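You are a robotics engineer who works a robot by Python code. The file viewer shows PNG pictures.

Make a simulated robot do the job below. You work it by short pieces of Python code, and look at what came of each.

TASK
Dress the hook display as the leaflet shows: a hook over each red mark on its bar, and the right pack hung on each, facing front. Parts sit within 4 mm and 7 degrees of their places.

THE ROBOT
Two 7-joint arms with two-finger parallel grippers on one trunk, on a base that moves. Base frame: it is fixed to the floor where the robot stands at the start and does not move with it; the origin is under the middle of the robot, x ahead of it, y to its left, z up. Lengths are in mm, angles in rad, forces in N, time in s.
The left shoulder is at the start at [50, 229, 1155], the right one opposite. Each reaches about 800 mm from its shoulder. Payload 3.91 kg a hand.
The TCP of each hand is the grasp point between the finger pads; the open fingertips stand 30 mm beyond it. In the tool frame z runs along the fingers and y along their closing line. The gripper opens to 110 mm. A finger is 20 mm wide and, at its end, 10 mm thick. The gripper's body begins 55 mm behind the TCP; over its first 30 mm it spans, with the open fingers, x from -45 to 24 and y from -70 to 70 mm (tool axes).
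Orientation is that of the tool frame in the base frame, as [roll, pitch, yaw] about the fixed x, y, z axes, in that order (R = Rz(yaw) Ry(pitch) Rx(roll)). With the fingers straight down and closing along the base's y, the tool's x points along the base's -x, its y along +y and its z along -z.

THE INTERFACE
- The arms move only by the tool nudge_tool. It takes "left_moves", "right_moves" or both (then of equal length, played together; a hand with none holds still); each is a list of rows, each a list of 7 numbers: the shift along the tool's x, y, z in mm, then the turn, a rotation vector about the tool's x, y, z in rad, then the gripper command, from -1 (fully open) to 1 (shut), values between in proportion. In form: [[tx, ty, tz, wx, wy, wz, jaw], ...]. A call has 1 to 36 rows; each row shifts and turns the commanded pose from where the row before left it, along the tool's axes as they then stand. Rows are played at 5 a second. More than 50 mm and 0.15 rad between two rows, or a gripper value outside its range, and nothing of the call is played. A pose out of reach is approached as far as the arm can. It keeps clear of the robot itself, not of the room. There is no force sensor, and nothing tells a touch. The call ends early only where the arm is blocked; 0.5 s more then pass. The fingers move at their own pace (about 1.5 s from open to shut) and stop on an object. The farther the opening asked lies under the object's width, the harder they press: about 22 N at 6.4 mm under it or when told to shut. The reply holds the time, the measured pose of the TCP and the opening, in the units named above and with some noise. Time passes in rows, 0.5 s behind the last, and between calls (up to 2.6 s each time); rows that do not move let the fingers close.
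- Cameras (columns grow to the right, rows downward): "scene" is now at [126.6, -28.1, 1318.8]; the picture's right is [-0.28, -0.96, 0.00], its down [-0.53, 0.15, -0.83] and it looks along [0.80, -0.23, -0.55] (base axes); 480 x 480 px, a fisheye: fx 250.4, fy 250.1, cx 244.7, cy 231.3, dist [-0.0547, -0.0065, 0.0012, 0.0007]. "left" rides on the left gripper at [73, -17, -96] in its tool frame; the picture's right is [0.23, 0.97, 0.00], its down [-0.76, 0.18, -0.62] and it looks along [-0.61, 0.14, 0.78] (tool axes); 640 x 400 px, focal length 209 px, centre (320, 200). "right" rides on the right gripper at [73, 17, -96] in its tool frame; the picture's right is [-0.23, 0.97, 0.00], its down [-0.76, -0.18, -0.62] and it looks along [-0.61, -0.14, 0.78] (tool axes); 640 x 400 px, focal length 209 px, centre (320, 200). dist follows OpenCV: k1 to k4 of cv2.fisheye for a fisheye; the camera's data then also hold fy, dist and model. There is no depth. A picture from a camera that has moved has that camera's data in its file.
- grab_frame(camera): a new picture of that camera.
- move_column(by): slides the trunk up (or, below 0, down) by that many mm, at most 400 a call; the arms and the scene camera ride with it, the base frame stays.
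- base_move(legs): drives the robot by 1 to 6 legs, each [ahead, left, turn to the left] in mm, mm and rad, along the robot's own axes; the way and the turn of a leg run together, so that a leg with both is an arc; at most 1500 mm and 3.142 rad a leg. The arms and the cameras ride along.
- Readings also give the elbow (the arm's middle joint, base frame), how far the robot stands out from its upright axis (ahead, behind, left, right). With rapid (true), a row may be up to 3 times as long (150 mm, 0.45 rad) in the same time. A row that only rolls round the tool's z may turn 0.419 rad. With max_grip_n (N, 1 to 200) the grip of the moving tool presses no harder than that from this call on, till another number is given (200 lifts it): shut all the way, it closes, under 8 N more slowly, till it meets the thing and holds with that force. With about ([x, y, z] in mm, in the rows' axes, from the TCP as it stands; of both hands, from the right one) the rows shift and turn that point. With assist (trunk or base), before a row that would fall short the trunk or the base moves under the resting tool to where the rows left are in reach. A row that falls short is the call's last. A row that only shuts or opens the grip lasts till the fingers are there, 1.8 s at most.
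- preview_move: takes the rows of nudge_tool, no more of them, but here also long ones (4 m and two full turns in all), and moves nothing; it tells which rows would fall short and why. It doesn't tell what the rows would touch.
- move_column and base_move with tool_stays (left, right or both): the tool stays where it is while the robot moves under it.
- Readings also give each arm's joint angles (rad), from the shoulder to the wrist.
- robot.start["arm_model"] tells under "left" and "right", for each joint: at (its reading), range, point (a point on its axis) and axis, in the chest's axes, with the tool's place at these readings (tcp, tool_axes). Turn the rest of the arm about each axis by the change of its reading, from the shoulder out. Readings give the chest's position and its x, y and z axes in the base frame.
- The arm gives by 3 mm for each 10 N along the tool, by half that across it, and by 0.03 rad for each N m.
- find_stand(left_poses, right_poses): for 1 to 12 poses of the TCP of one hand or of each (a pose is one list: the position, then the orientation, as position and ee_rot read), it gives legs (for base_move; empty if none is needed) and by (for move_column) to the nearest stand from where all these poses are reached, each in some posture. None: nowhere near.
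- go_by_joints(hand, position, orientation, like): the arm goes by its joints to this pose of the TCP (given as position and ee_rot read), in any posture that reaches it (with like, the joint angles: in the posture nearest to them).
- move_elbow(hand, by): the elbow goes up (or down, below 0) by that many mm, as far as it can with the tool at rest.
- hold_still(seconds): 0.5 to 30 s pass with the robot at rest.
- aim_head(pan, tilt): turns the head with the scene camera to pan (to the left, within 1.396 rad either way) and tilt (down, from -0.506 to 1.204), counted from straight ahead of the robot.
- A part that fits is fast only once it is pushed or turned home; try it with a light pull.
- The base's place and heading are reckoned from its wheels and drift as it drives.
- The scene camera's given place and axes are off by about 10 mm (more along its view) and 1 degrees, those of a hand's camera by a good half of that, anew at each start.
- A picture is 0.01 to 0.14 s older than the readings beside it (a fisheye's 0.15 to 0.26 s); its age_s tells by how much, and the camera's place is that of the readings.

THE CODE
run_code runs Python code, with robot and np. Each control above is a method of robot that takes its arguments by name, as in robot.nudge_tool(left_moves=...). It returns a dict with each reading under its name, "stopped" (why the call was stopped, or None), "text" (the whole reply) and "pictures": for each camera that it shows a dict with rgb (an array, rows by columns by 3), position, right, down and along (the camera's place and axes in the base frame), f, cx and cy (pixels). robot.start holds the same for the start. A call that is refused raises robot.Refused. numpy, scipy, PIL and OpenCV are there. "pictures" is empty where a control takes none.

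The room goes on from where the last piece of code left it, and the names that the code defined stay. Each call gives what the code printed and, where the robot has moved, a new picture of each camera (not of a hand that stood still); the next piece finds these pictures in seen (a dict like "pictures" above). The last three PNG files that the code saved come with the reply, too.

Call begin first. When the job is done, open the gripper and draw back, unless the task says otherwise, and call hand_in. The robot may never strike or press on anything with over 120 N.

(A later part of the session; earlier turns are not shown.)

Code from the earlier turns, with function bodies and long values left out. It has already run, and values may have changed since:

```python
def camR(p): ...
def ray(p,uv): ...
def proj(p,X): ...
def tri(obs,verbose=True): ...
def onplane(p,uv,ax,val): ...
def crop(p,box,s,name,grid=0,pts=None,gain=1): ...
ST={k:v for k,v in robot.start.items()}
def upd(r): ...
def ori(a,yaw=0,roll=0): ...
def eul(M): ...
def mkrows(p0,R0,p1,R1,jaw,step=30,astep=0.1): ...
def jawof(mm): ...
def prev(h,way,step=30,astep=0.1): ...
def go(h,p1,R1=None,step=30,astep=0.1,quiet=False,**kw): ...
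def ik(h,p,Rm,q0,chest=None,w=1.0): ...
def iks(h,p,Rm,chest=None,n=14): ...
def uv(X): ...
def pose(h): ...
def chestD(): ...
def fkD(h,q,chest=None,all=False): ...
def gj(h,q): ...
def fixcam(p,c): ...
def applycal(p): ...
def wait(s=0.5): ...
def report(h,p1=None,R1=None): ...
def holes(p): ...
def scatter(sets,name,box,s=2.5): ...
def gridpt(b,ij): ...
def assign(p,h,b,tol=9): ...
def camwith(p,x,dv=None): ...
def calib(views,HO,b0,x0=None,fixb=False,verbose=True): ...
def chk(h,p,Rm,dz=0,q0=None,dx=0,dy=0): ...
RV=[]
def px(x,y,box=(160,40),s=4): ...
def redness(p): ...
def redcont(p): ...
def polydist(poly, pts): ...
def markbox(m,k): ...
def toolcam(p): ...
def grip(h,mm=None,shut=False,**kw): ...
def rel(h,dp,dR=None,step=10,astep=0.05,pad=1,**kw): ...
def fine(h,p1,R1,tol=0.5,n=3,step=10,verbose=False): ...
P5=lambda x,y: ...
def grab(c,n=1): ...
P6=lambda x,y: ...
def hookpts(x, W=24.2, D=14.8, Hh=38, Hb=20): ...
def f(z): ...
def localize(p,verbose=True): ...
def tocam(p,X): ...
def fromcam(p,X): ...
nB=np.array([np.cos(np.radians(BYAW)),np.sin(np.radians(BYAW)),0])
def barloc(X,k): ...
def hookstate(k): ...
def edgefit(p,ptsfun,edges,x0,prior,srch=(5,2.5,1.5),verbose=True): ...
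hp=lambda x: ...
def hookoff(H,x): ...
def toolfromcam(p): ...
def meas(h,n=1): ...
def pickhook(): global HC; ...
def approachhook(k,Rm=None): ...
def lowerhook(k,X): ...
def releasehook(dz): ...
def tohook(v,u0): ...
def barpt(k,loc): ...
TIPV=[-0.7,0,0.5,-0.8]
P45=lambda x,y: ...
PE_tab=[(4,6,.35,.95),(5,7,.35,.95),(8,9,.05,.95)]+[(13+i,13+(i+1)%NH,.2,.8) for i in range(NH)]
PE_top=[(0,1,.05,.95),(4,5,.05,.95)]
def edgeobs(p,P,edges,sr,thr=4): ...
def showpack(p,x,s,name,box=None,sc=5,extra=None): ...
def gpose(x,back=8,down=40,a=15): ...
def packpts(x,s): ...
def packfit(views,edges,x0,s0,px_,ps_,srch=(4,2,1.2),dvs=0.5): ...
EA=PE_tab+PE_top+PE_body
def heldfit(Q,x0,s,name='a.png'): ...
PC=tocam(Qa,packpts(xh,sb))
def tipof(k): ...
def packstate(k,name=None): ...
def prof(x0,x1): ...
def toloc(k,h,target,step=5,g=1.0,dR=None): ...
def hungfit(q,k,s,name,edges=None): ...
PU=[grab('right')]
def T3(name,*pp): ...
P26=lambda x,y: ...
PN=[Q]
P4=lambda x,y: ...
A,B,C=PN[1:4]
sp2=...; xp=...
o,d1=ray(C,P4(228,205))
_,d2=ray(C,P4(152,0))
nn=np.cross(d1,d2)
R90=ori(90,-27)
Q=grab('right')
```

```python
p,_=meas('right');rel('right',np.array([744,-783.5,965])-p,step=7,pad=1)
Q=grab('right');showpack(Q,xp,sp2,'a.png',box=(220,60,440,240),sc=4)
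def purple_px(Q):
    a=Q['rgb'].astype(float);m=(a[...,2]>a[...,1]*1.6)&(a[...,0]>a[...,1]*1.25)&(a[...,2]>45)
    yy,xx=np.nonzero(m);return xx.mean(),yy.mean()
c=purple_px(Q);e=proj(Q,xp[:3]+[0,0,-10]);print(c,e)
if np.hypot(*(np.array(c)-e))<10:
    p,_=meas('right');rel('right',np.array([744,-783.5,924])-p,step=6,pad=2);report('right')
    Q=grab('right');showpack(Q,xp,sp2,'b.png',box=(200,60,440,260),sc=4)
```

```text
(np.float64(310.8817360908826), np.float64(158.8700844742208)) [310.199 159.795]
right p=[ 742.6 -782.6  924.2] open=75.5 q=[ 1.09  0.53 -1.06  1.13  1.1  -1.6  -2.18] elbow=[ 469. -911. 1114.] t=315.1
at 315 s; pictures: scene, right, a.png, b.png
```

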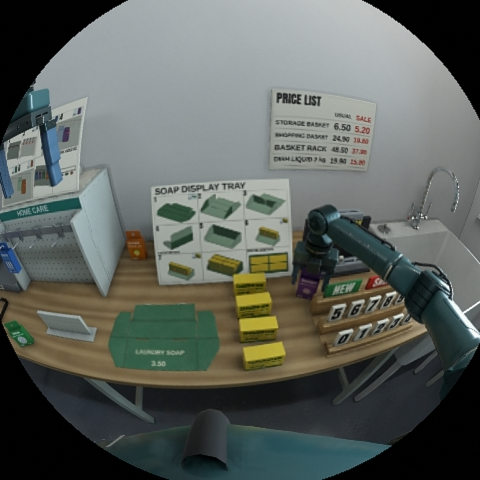

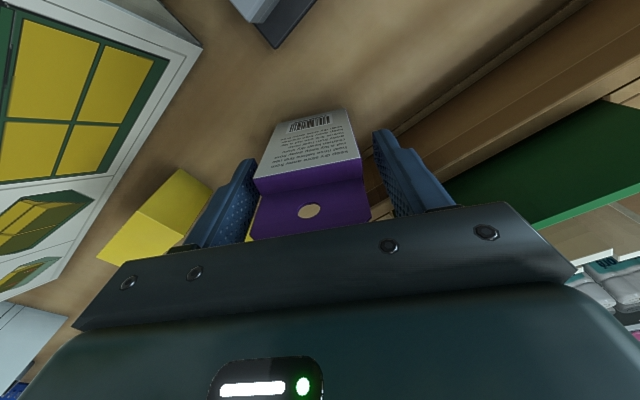

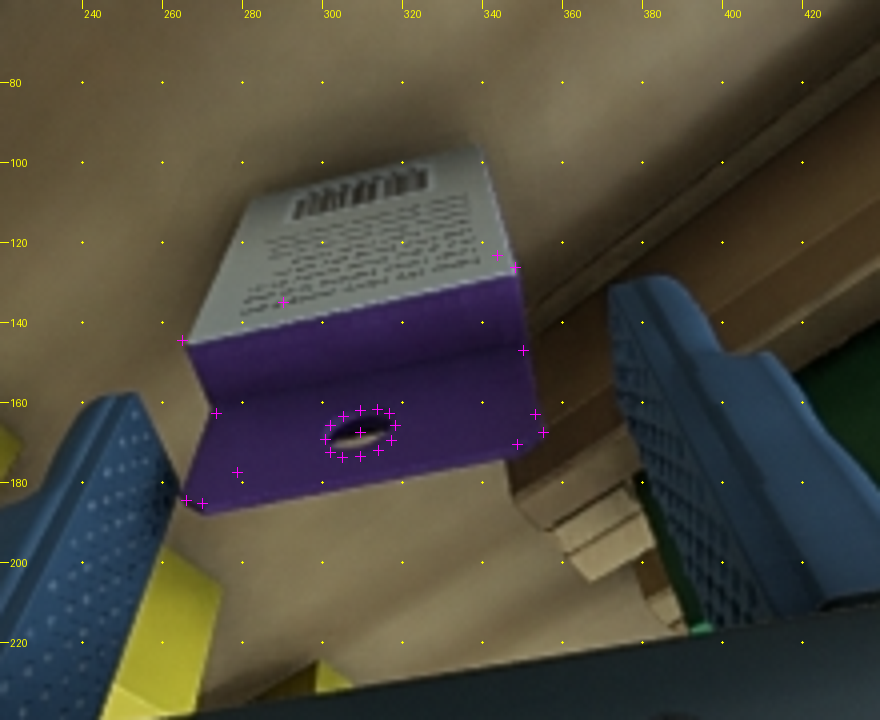

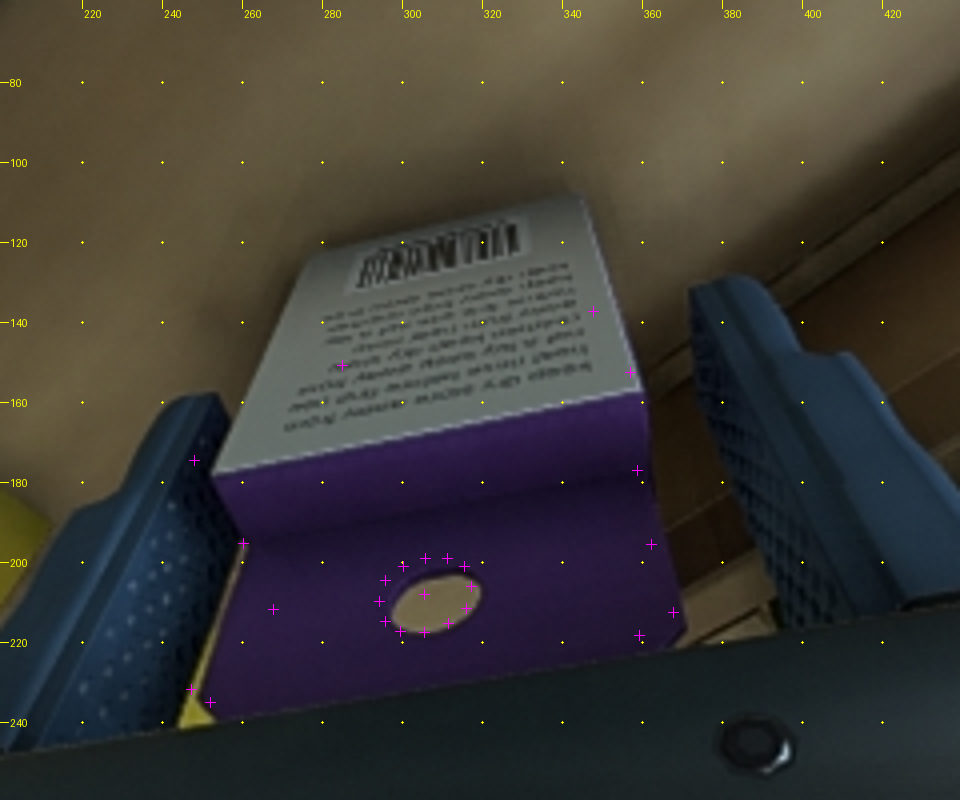

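```python
grip('right',shut=True,max_grip_n=16);wait();Qa=grab('right');ZG=toolfromcam(Qa)[0];print(ZG)
rel('right',[0,0,20],step=4);rel('right',[0,0,115],step=14);report('right')
S=grab('scene')
print([onplane(S,q,2,849).round() for q in [(135,303),(193,303),(117,311),(213,311),(113,368),(209,369)]])
print([onplane(RV[1],q,2,849).round() for q in [(465,77),(463,100)]])
crop(S,(90,230,330,390),5,'a.png',20)
```

```text
opening 54.6
[ 743.789 -783.895  924.214]
right p=[ 743.6 -782.5 1059.6] open=54.9 q=[ 1.29  0.55 -0.99  1.21  1.18 -1.87 -2.13] elbow=[ 484. -913. 1169.] t=320.5
[array([ 753., -268.,  849.]), array([ 753., -447.,  849.]), array([ 720., -214.,  849.]), array([ 721., -504.,  849.]), array([ 527., -242.,  849.]), array([ 541., -491.,  849.])]
[array([ 716., -232.,  849.]), array([ 684., -220.,  849.])]
at 321 s; pictures: scene, right, a.png
```

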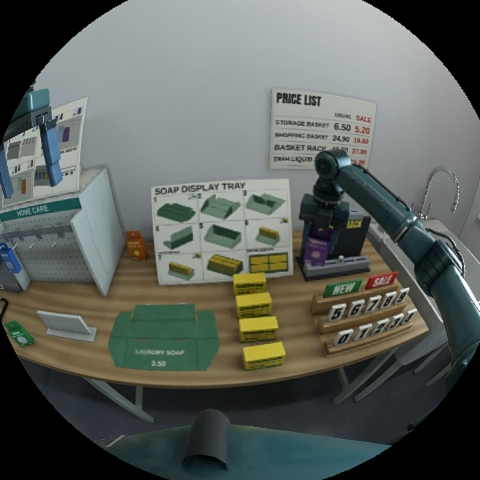

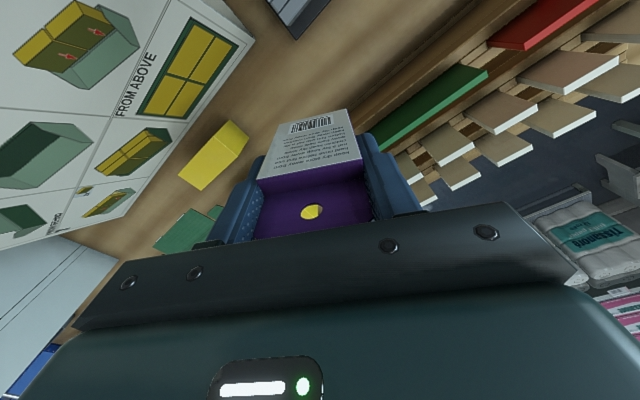

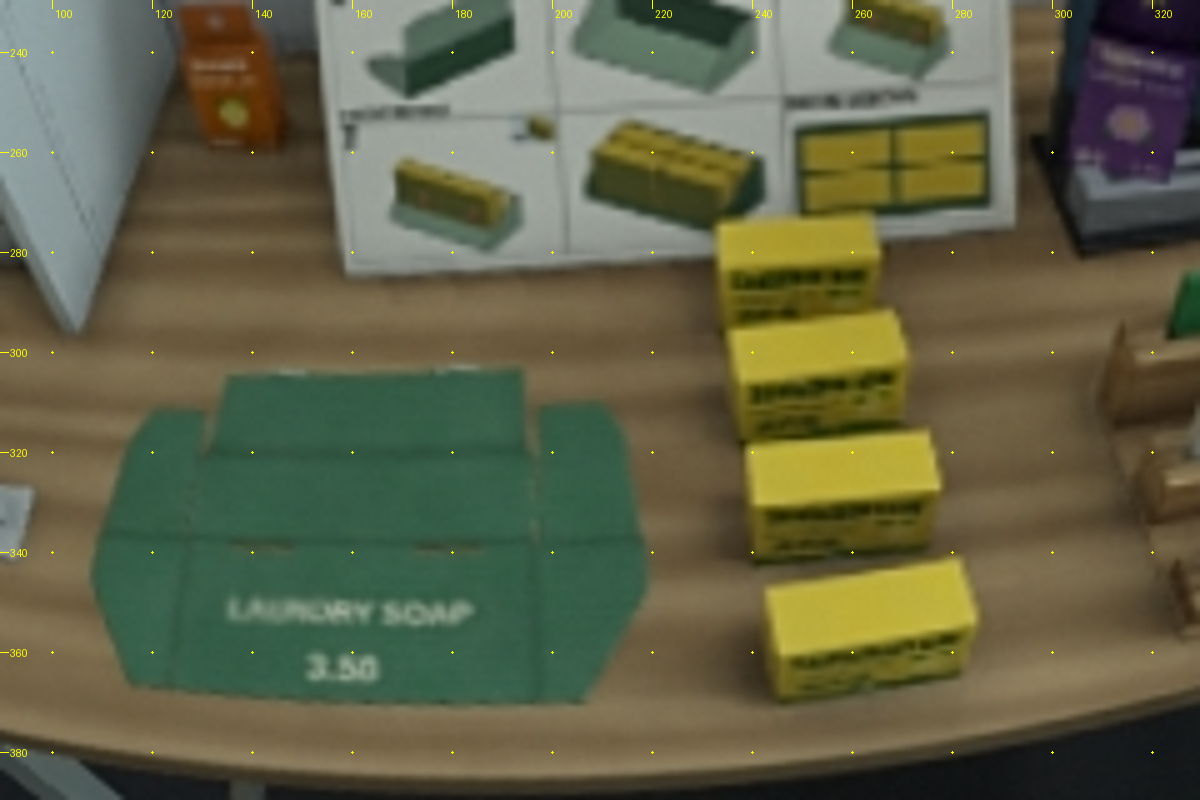

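```python
go('right',[690,-783,1070],ori(90,-10),step=15)
r=upd(robot.base_move(legs=[[0,490,0],[25,0,0]]));print(ST['robot x, y, heading'],chestD()[0]);report('right');wait()
Q=grab('right');S=grab('scene')
LM=np.array([[773.4,-148.5,849.6],[820.5,-339.7,850],[785,-260,850],[598.4,-163.5,850.2]])
crop(Q,(0,0,640,300),2,'a.png',40,pts=proj(Q,LM))
```

```text
right p=[ 689.3 -783.4 1069.8] open=54.9 q=[ 1.32  0.73 -1.11  1.52  1.36 -1.84 -2.25] elbow=[ 458. -958. 1180.] t=321.8 err=[-0.7 -0.4 -0.2] rot=[-0.01 -0.23  0.13]
[163.1, -94.4, -0.296] [ 191.102  -42.588 1236.4  ]
right p=[ 712.2 -286.1 1070.3] open=54.9 q=[ 1.32  0.73 -1.11  1.52  1.36 -1.84 -2.25] elbow=[ 481. -463. 1182.] t=327.6
at 328 s; pictures: scene, right, left, a.png
```

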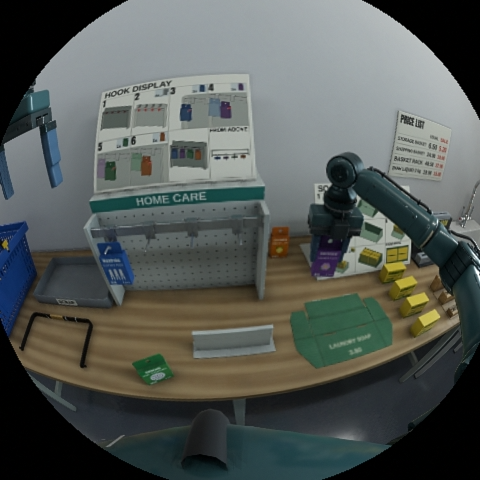

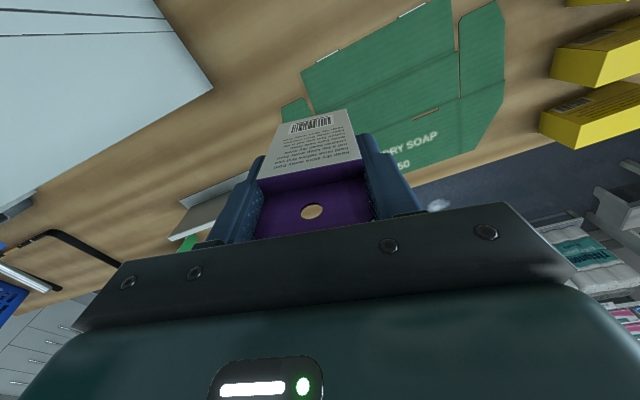

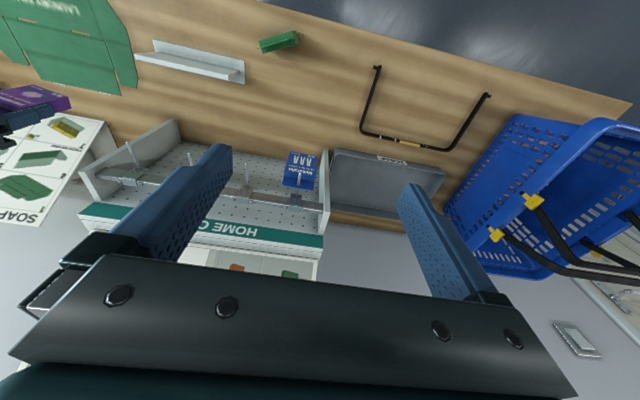

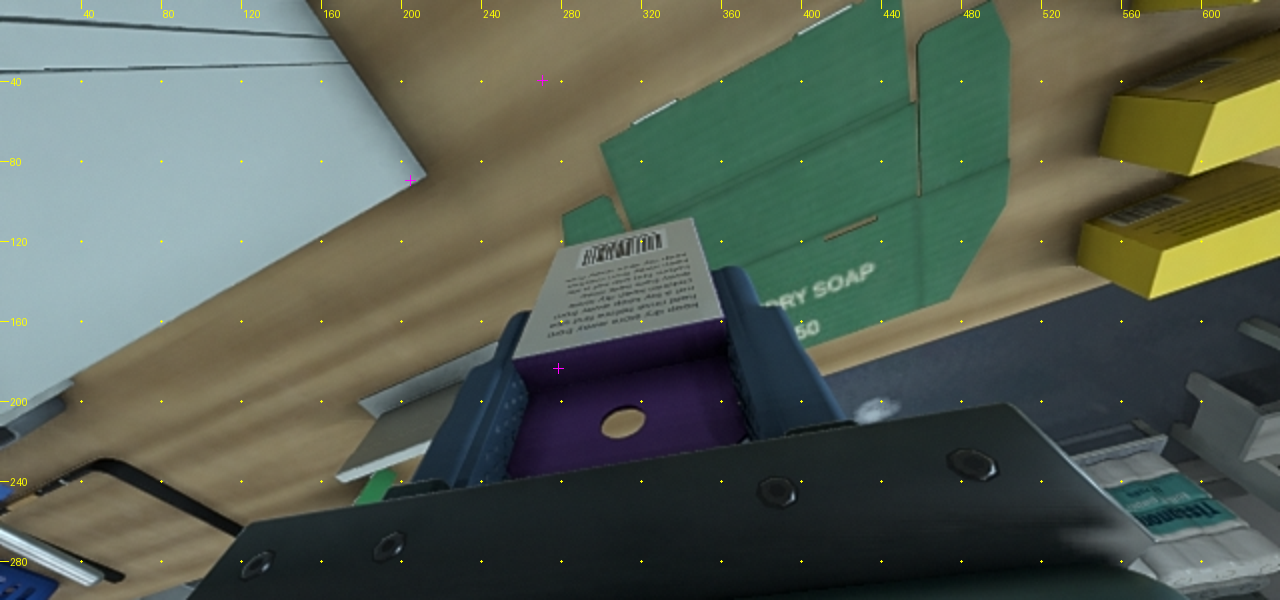

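```python
R90b=ori(90,-10)
go('right',[787,-262,1000],R90b,step=15)
fine('right',[787,-262,940],R90b,n=1,tol=1,step=8)
p,_=meas('right');rel('right',[0,0,924.2-p[2]],step=2,pad=2);Q=grab('right');print(toolfromcam(Q)[0]);report('right')
crop(Q,(200,60,440,260),4,'a.png',20)
```

```text
right p=[ 785.9 -259.5 1001.3] open=54.9 q=[ 1.3   0.47 -1.18  1.06  1.23 -1.67 -2.44] elbow=[ 518. -394. 1162.] t=329.9 err=[-1.1  2.5  1.3] rot=[ 0.01 -0.12  0.24]
right at [ 787.2 -265.   939.9] err [ 0.2 -3.  -0.1] rot [ 0.1  -0.14 -0.24] q [ 1.21  0.45 -1.2   1.    1.19 -1.56 -2.47] t 331.9
[ 788.343 -263.786  925.002]
right p=[ 788.7 -264.2  924.4] open=54.9 q=[ 1.19  0.44 -1.2   0.95  1.18 -1.53 -2.49] elbow=[ 515. -384. 1133.] t=334.5
at 335 s; pictures: scene, right, a.png
```

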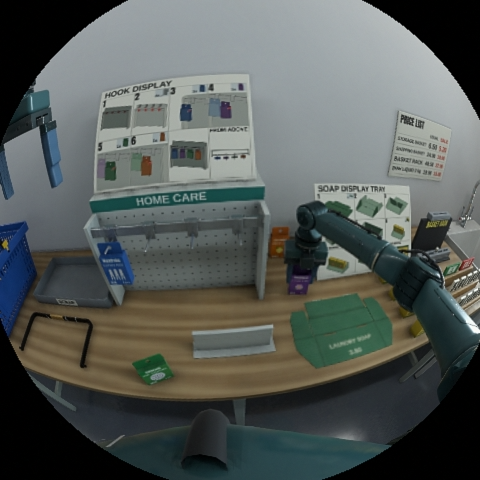

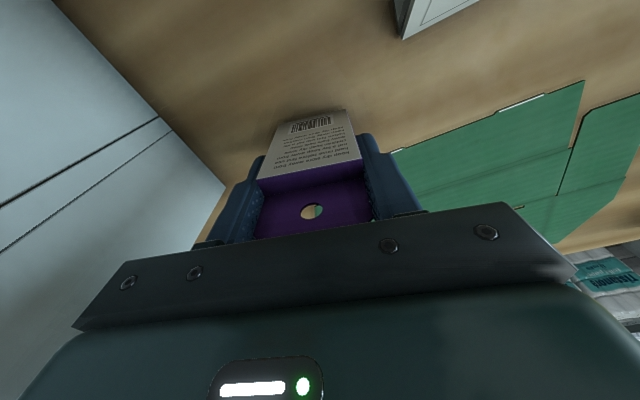

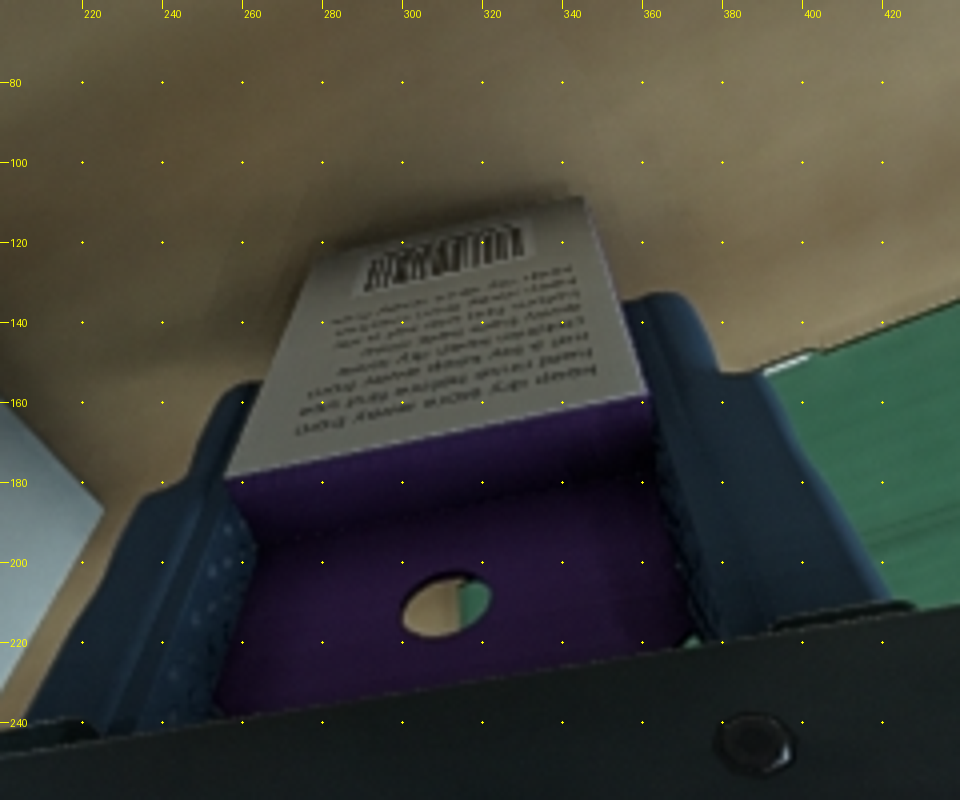

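```python
rel('right',[0,0,-1.2],step=1,pad=2);print(meas('right')[0])
grip('right',76);wait()
rel('right',[0,0,85],step=10)
go('right',[720,-255,1030],ori(50,-10),step=15)
go('right',[690,-247,990],ori(20,-10),step=15);wait();PW=[grab('right')]
x0=np.r_[788,-264,947,0,0,np.radians(-10)]
showpack(PW[0],x0,sp2,'a.png')
```

```text
[ 786.628 -263.68   924.062]
opening 75.8
right p=[ 724.3 -254.3 1031.2] open=75.8 q=[ 1.14  0.83 -1.24  1.97  0.65 -1.46 -1.88] elbow=[ 448. -488. 1151.] t=340.9 err=[4.3 0.7 1.2] rot=[-0.15  0.32 -0.04]
right p=[ 687.8 -246.5  987.7] open=75.8 q=[ 0.86  0.87 -1.45  2.13 -0.28 -1.41 -1.5 ] elbow=[ 406. -495. 1097.] t=342.6 err=[-2.2  0.5 -2.3] rot=[ 0.28 -0.36  0.16]
at 343 s; pictures: scene, right, a.png
```

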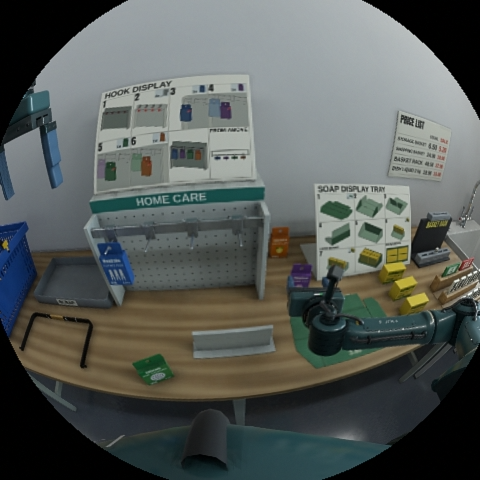

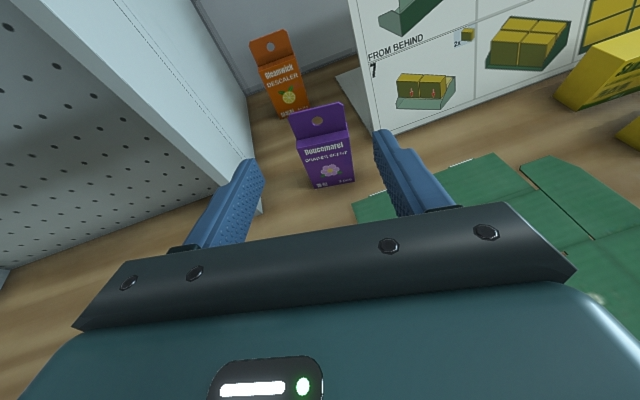

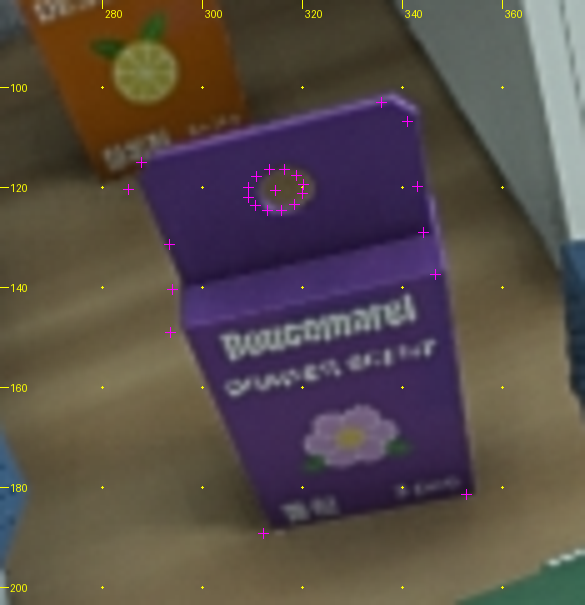

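```python
SP=np.array([55,24.5,78.5,18,14,5.3,54])
xq,sq,dq=packfit(PW,EA,x0+[0,-1.5,0.5,0,0,0],SP,np.array([5,5,2,.005,.005,.1]),np.array([.5,2,1,.7,.7,.2,1]),dvs=.01)
G,RG,n=gpose(xq,8,35,20)
fine('right',G-RG[:,2]*58,RG,n=1,tol=1);PW.append(grab('right'))
xq,sq,dq=packfit(PW,[EA,EA],xq,sq,np.array([5,5,2,.005,.005,.1]),np.array([.5,2,1,.7,.7,.2,1]),dvs=.5)
showpack(PW[-1],np.r_[xq[:3]+dq[-1],xq[3:]],sq,'a.png')
```

```text
fit n 106 med 0.2 pos [ 786.8 -266.2  947.2] rot [ -0.   -0.  -10.3] shape [54.9 25.  78.5 17.9 14.4  5.4 53.8] dv 
right at [ 727.3 -256.6  934.2] err [ 2.  -1.6  2.1] rot [-0.05  0.08  0.21] q [ 0.85  0.8  -1.48  1.88 -0.33 -1.25 -1.41] t 345.5
fit n 232 med 0.21 pos [ 788.1 -266.5  947.3] rot [ -0.   -0.  -10.1] shape [54.9 25.4 78.4 18.  14.5  5.5 53.7] dv [-0.6  0.2 -0.5  0.6 -0.2  0.5]
at 346 s; pictures: scene, right, a.png
```

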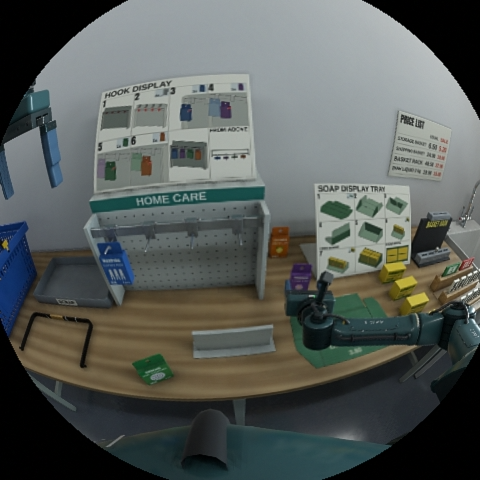

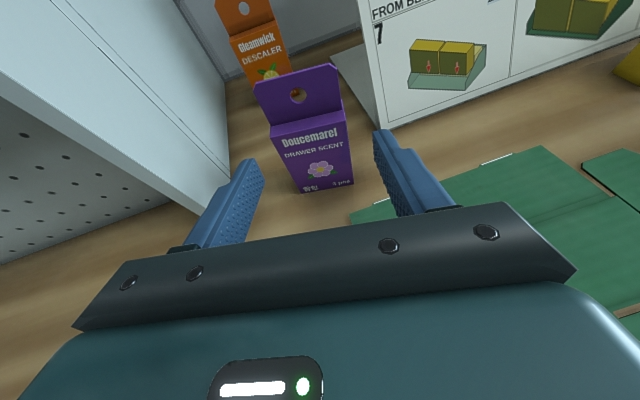

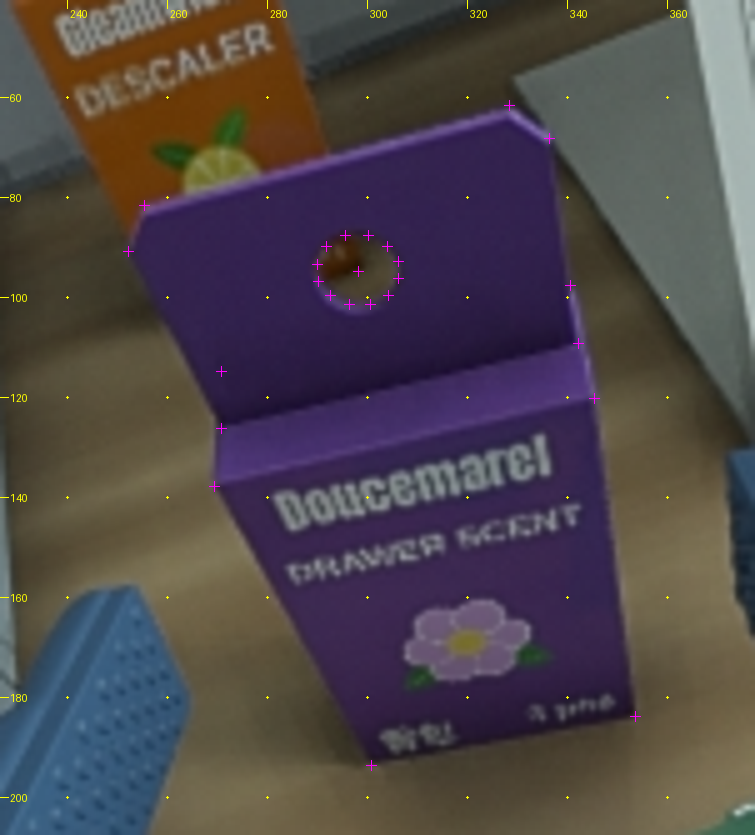

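```python
def takepack(xw,s,down,a,back=8):
    global PC
    G,RG,n=gpose(xw,back,down,a)
    p,_=meas('right');rel('right',G-p,step=6,pad=2);Q=grab('right')
    x=heldfit(Q,xw,s,'b.png');P,T=toolfromcam(Q);y=(T.T@(x[:3]-P))[1]
    if abs(y-1.5)>4 or np.linalg.norm(x[:3]-xw[:3])>5: print('off centre');return False
    if abs(y-1.5)>1.5: rel('right',T[:,1]*(y-1.5)*.7,step=2,pad=2)
    grip('right',shut=True,max_grip_n=16);wait();Qa=grab('right')
    x=heldfit(Qa,np.r_[x[:3],0,0,x[5]],s,'a.png');PC=tocam(Qa,packpts(x,s))
    rel('right',[0,0,20],step=5);return True
ok=takepack(np.r_[xq[:3]+dq[-1],0,0,xq[5]],sq,35,20)
if ok: rel('right',[-40,0,90],step=15);report('right')
```

```text
fit n 149 med 0.28 pos [ 790.  -266.1  947.3] rot [ -0.   -0.2 -10.2] shape [54.9 25.4 78.4 18.  14.5  5.5 53.7] dv 
hole in tool [33.1  0.9 -4. ] rel [ 7.3 -2.2 32.4]
opening 55.1
fit n 147 med 0.27 pos [ 790.2 -266.5  947.2] rot [ -0.1  -0.  -10.1] shape [54.9 25.4 78.4 18.  14.5  5.5 53.7] dv 
hole in tool [33.   1.4 -3.6] rel [ 7.6 -2.8 32.3]
right p=[ 742.7 -264.3 1024.8] open=55.1 q=[ 1.02  0.88 -1.41  2.02 -0.09 -1.3  -1.57] elbow=[ 427. -498. 1126.] t=353.4
at 353 s; pictures: scene, right, b.png, a.png
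```

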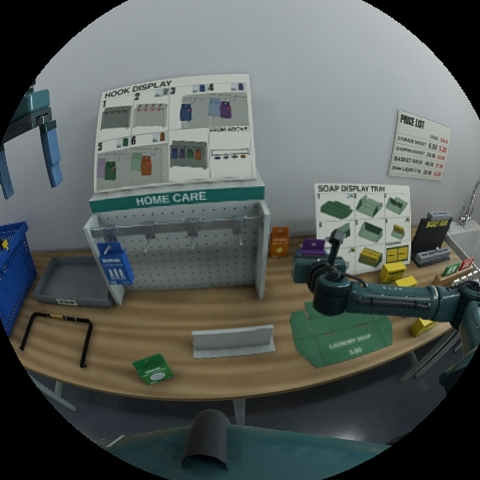

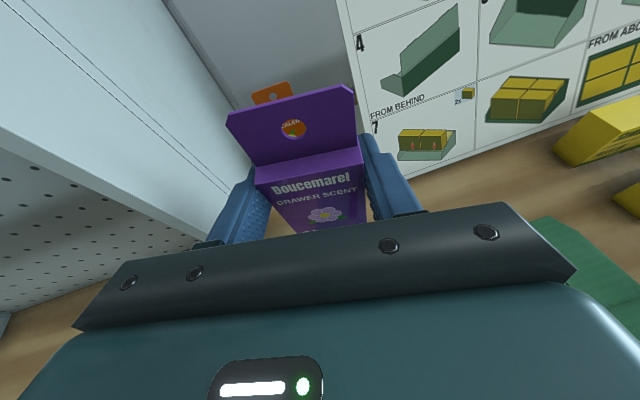

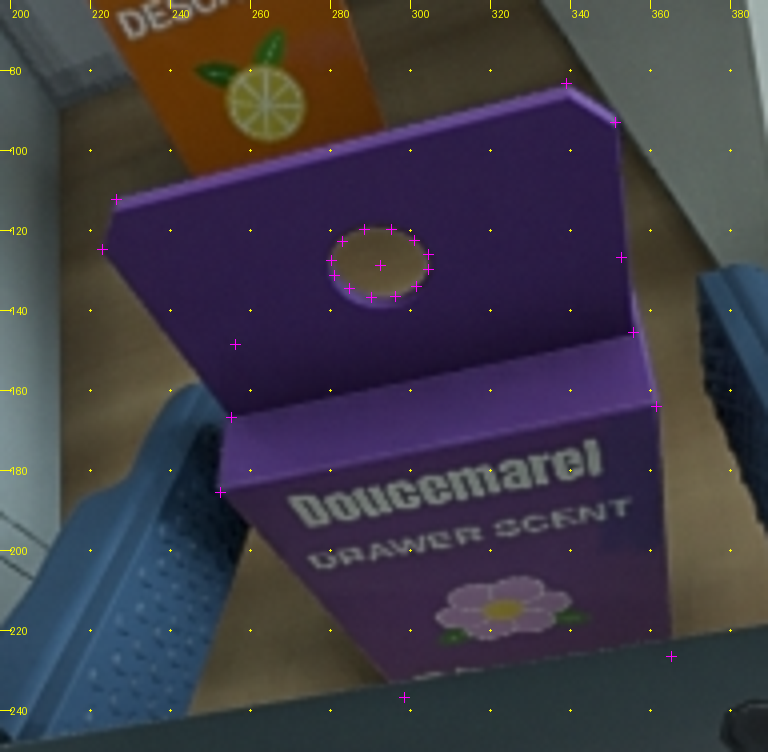

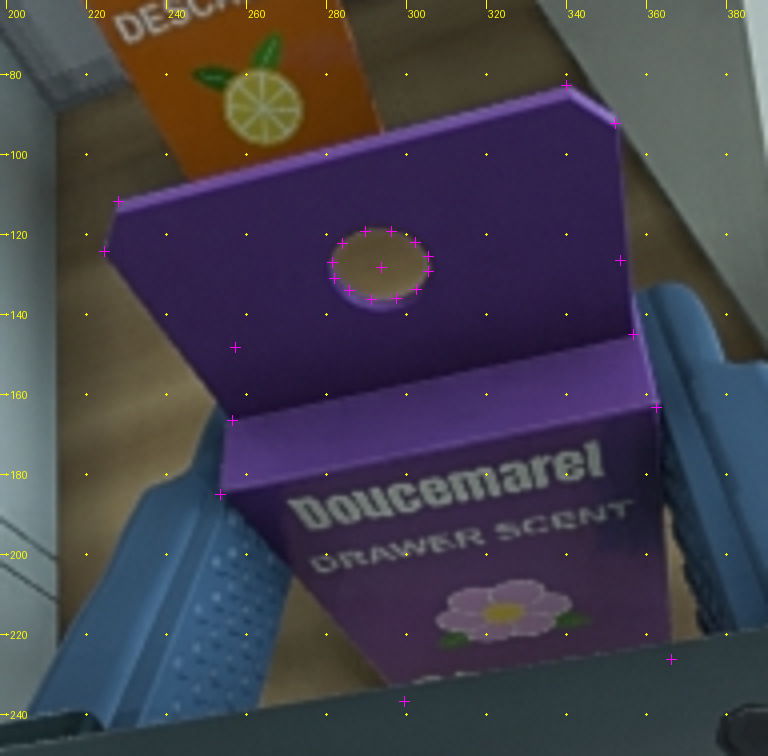

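```python
R20=ori(20,1.1)
go('right',[740,-245,1062],R20,step=15)
r=upd(robot.base_move(legs=[[-90,0,0],[0,100,0]]));print(chestD()[0]);report('right')
go('right',[650,111,1062],R20,step=25);wait()
Q,q,h=packstate(1,'a.png')
```

```text
right p=[ 737.7 -242.9 1062.9] open=55.1 q=[ 1.09  0.95 -1.39  2.1   0.02 -1.14 -1.69] elbow=[ 419. -511. 1147.] t=354.4 err=[-2.3  2.1  0.9] rot=[-0.05  0.21 -0.28]
[  98.689   57.883 1234.7  ]
right p=[ 647.8 -142.1 1062.6] open=55.1 q=[ 1.09  0.95 -1.39  2.1   0.02 -1.14 -1.69] elbow=[ 329. -413. 1148.] t=357.0
right p=[ 649.6  109.8 1064.5] open=55.1 q=[ 1.13  0.13 -1.44  1.68 -0.07 -1.52 -1.7 ] elbow=[ 433. -190. 1107.] t=359.8 err=[-0.4 -1.2  2.5] rot=[-0.04  0.21  0.29]
loc n 66 0 d [ 4.18 -0.12  0.43] [-0.01  0.07 -0.34] rms 0.07
hole [-115.33    0.75  -23.17] yaw -0.3 pitch 0.2 roll -0.2 TCP [ 649.5  111.2 1064. ] q [ 1.13  0.14 -1.44  1.69 -0.07 -1.52 -1.7 ]
at 360 s; pictures: scene, right, left, a.png
```

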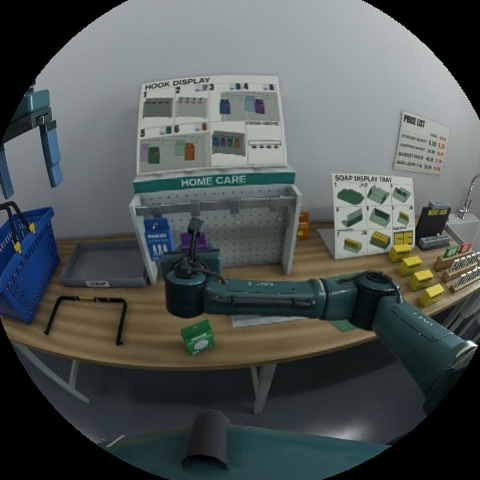

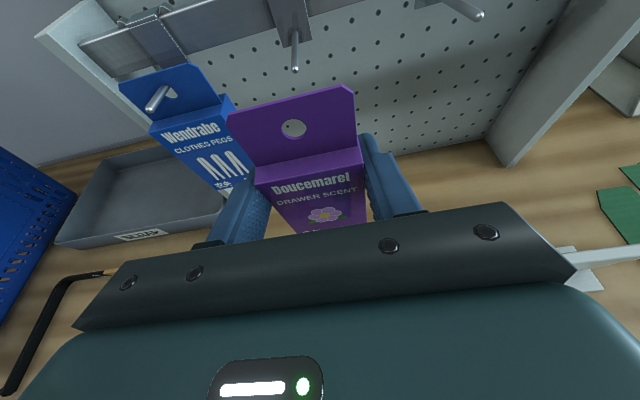

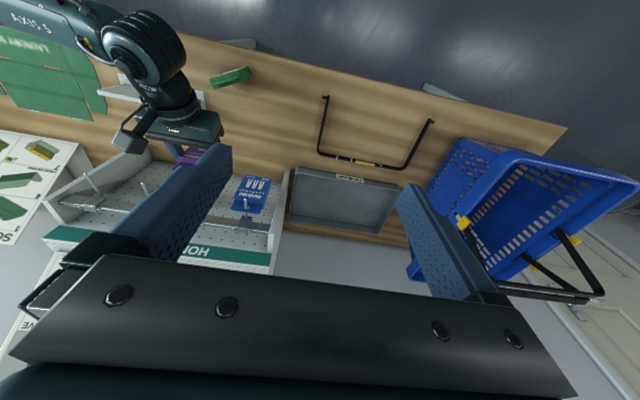

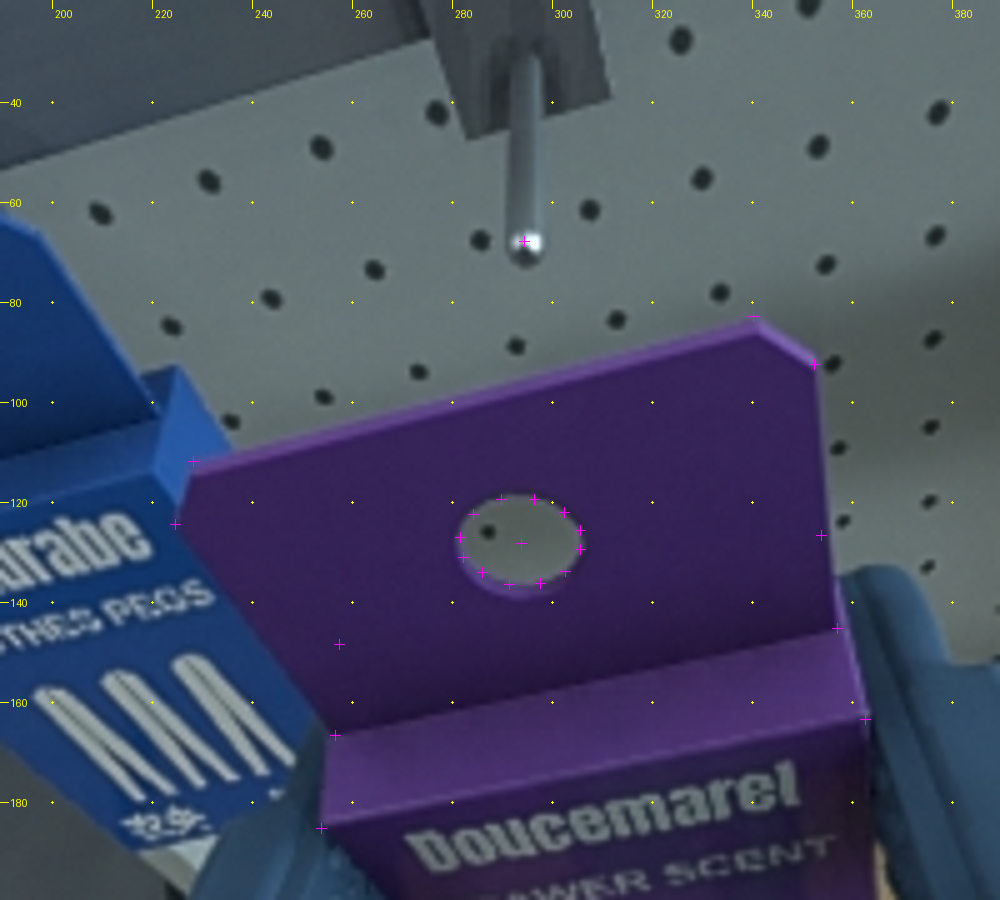

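```python
def nearprong(k,h):
    toloc(k,h,[-85,TIPV[k],-25.5]);Q,q,h=packstate(k)
    toloc(k,h,[-72,TIPV[k],-25.7],step=3,g=np.array([1,.6,.6]));Q,q,h=packstate(k)
    toloc(k,h,[-66.5,TIPV[k],-25.7],step=2,g=np.array([1,.6,.6]));Q,q,h=packstate(k,'a.png');return h
h=nearprong(1,h)
```

```text
loc n 63 0 d [ 4.03  0.04 -0.72] [-0.05  0.1  -0.32] rms 0.07
hole [-84.48   1.24 -27.42] yaw -0.2 pitch 0.2 roll -0.2 TCP [ 680.6  112.2 1061. ] q [ 1.14  0.12 -1.43  1.57 -0.05 -1.42 -1.71]
loc n 65 0 d [ 4.03 -0.36  0.99] [ 0.04  0.1  -0.35] rms 0.14
hole [-71.88  -0.36 -24.62] yaw -0.2 pitch 0.2 roll -0.2 TCP [ 693.2  111.1 1062. ] q [ 1.16  0.11 -1.42  1.52 -0.04 -1.39 -1.72]
loc n 66 0 d [ 4.51  0.97 -0.95] [-0.06  0.09 -0.44] rms 0.22
hole [-66.49   1.01 -25.74] yaw -0.2 pitch 0.2 roll -0.2 TCP [ 698.   111.5 1062.9] q [ 1.16  0.1  -1.42  1.5  -0.04 -1.37 -1.72]
at 366 s; pictures: scene, right, a.png
```

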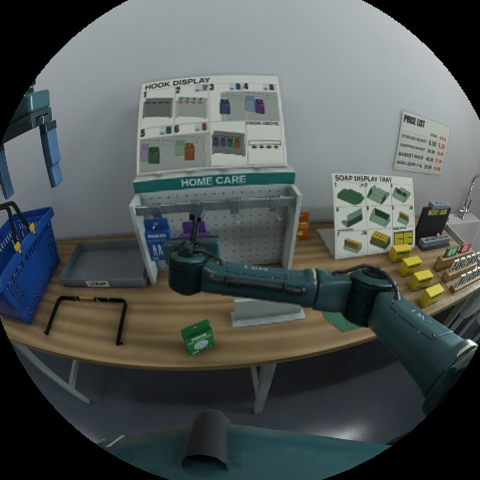

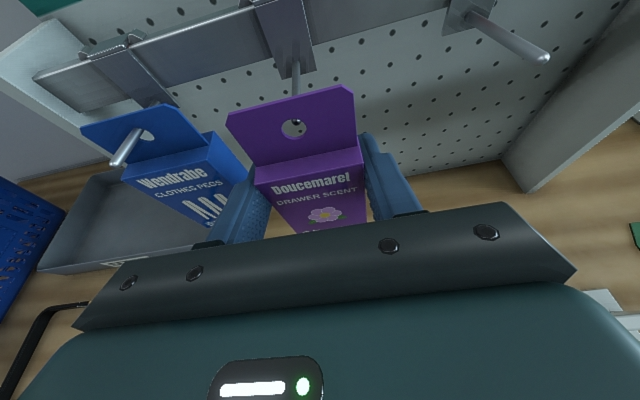

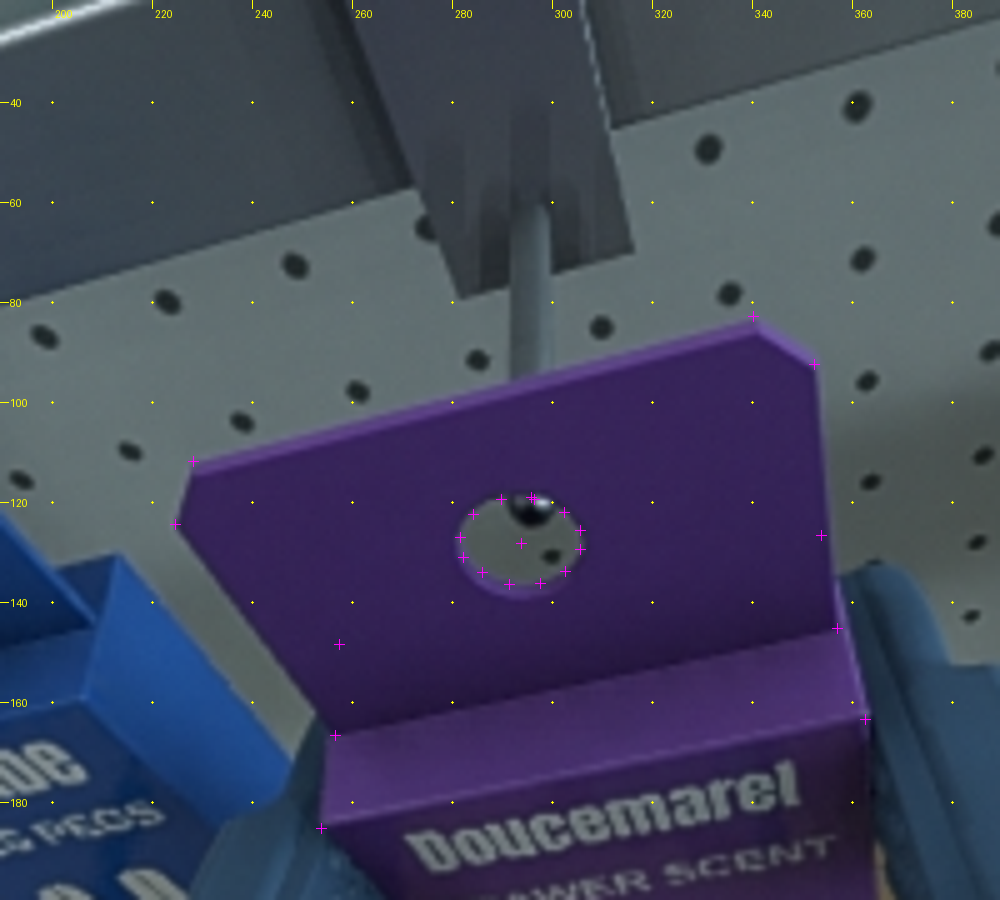

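```python
def thread(k,h):
    toloc(k,h,[-57,TIPV[k],-26],step=1.5,g=np.array([1,.6,.6]));Q,q,h=packstate(k,'b.png')
    if abs(h[0]+57)>2.5 or abs(h[1]-TIPV[k])>2.3: print('check');return h
    toloc(k,h,[-33,TIPV[k]*.6,-28.8],step=2.5,g=np.array([1,.6,1]));Q,q,h=packstate(k)
    toloc(k,h,[-31.7,TIPV[k]*.6,-31.3],step=1,g=np.array([.8,.6,.9]));Q,q,h=packstate(k,'a.png');return h
h=thread(1,h)
```

```text
loc n 68 0 d [ 4.28  0.56 -0.16] [-0.01  0.16 -0.39] rms 0.18
hole [-57.04  -1.33 -27.36] yaw -0.3 pitch 0.2 roll -0.2 TCP [ 707.9  109.6 1060.5] q [ 1.16  0.1  -1.42  1.46 -0.04 -1.34 -1.72]
loc n 56 0 d [ 5.91 -0.1   0.26] [-0.    0.07 -0.32] rms 0.11
hole [-32.98   0.19 -27.65] yaw -0.3 pitch 0.2 roll -0.2 TCP [ 730.1  112.2 1059.7] q [ 1.18  0.07 -1.41  1.35 -0.02 -1.26 -1.74]
loc n 55 0 d [4.39 0.57 0.7 ] [ 0.02  0.08 -0.34] rms 0.09
hole [-31.38  -0.77 -31.58] yaw -0.3 pitch 0.2 roll -0.2 TCP [ 733.3  110.6 1055.3] q [ 1.18  0.07 -1.41  1.34 -0.03 -1.25 -1.73]
at 372 s; pictures: scene, right, b.png, a.png
```

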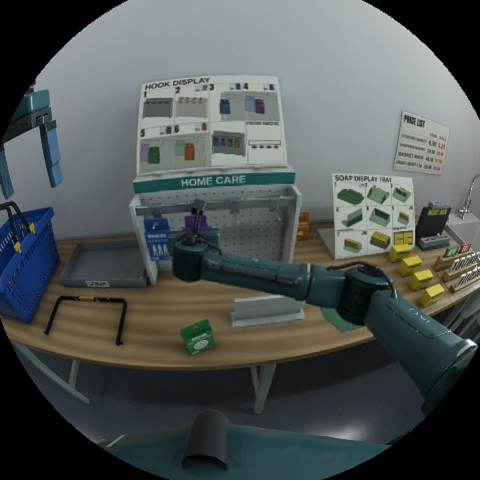

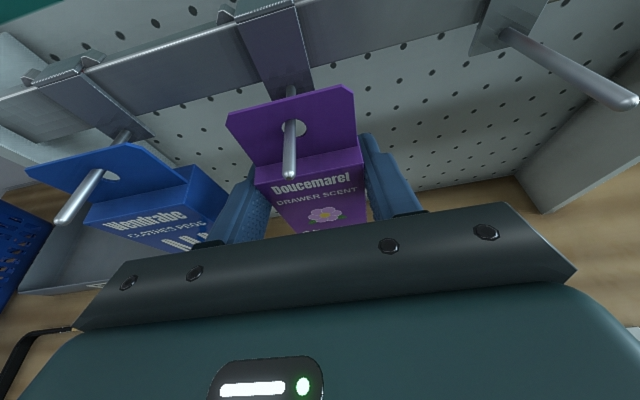

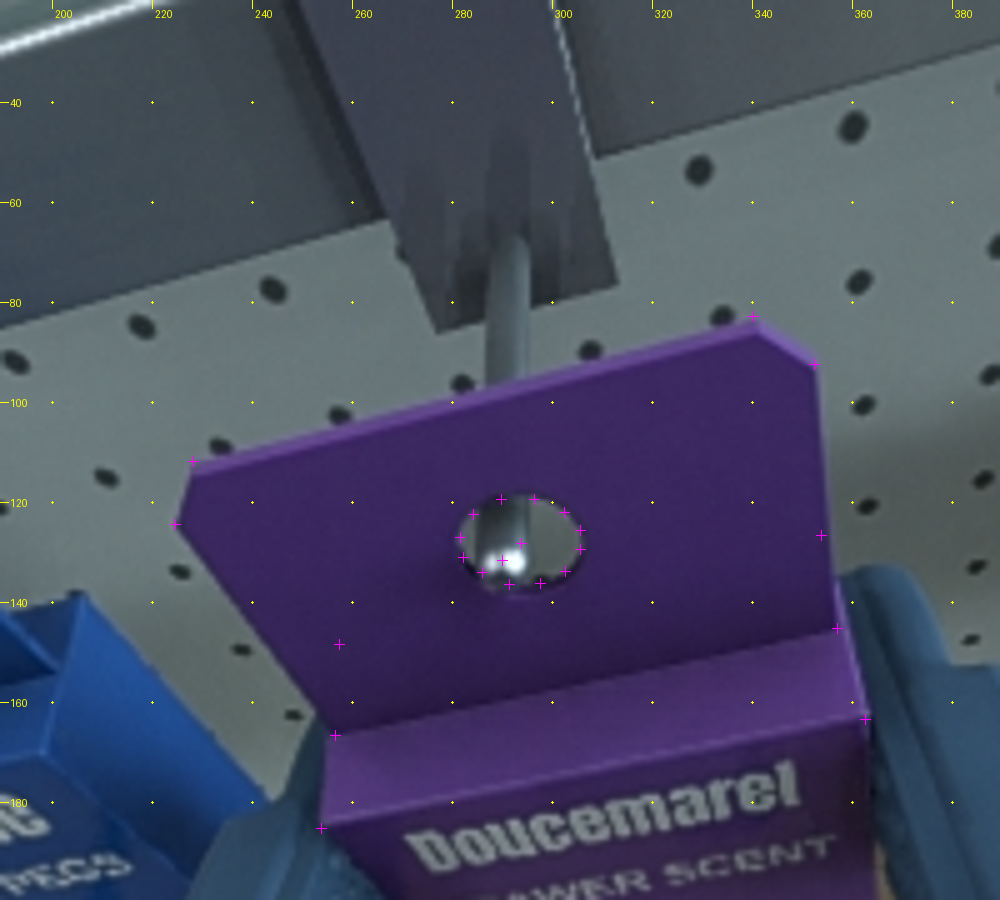

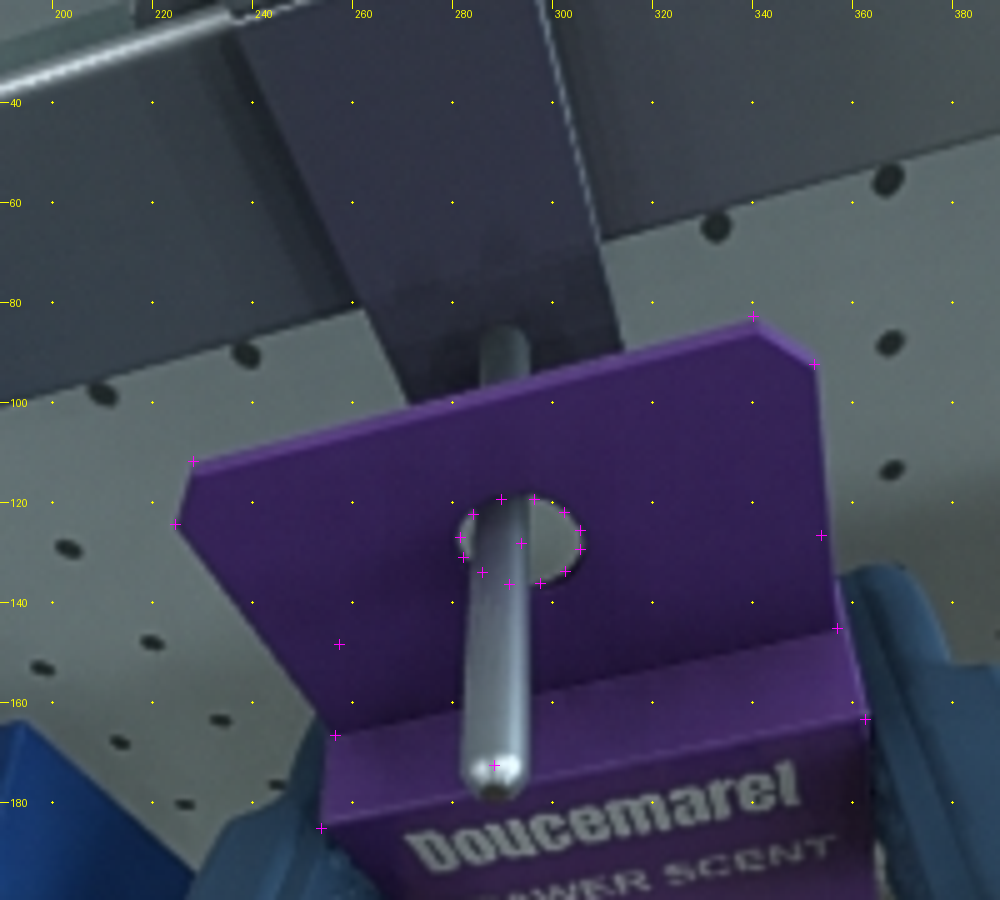

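```python
def letgo(k,s,op):
    grip('right',op);wait(1.0)
    rel('right',-nB*65,step=6);wait(1.0)
    Q=grab('right');q=localize(Q);hungfit(q,k,s,'b.png')
letgo(1,sq,68)
```

```text
opening 68.2
loc n 68 0 d [ 4.09  0.79 -0.26] [ 0.    0.11 -0.34] rms 0.08
fit n 148 med 0.3 pos [ 743.9  110.3 1087.8] rot [-0.4 -1.5  1.4] shape [54.9 25.4 78.4 18.  14.5  5.5 53.7] dv 
hung at [-33.2  -0.  -31.9] rot [-0.4 -1.5  0.3]
at 377 s; pictures: scene, right, b.png
```

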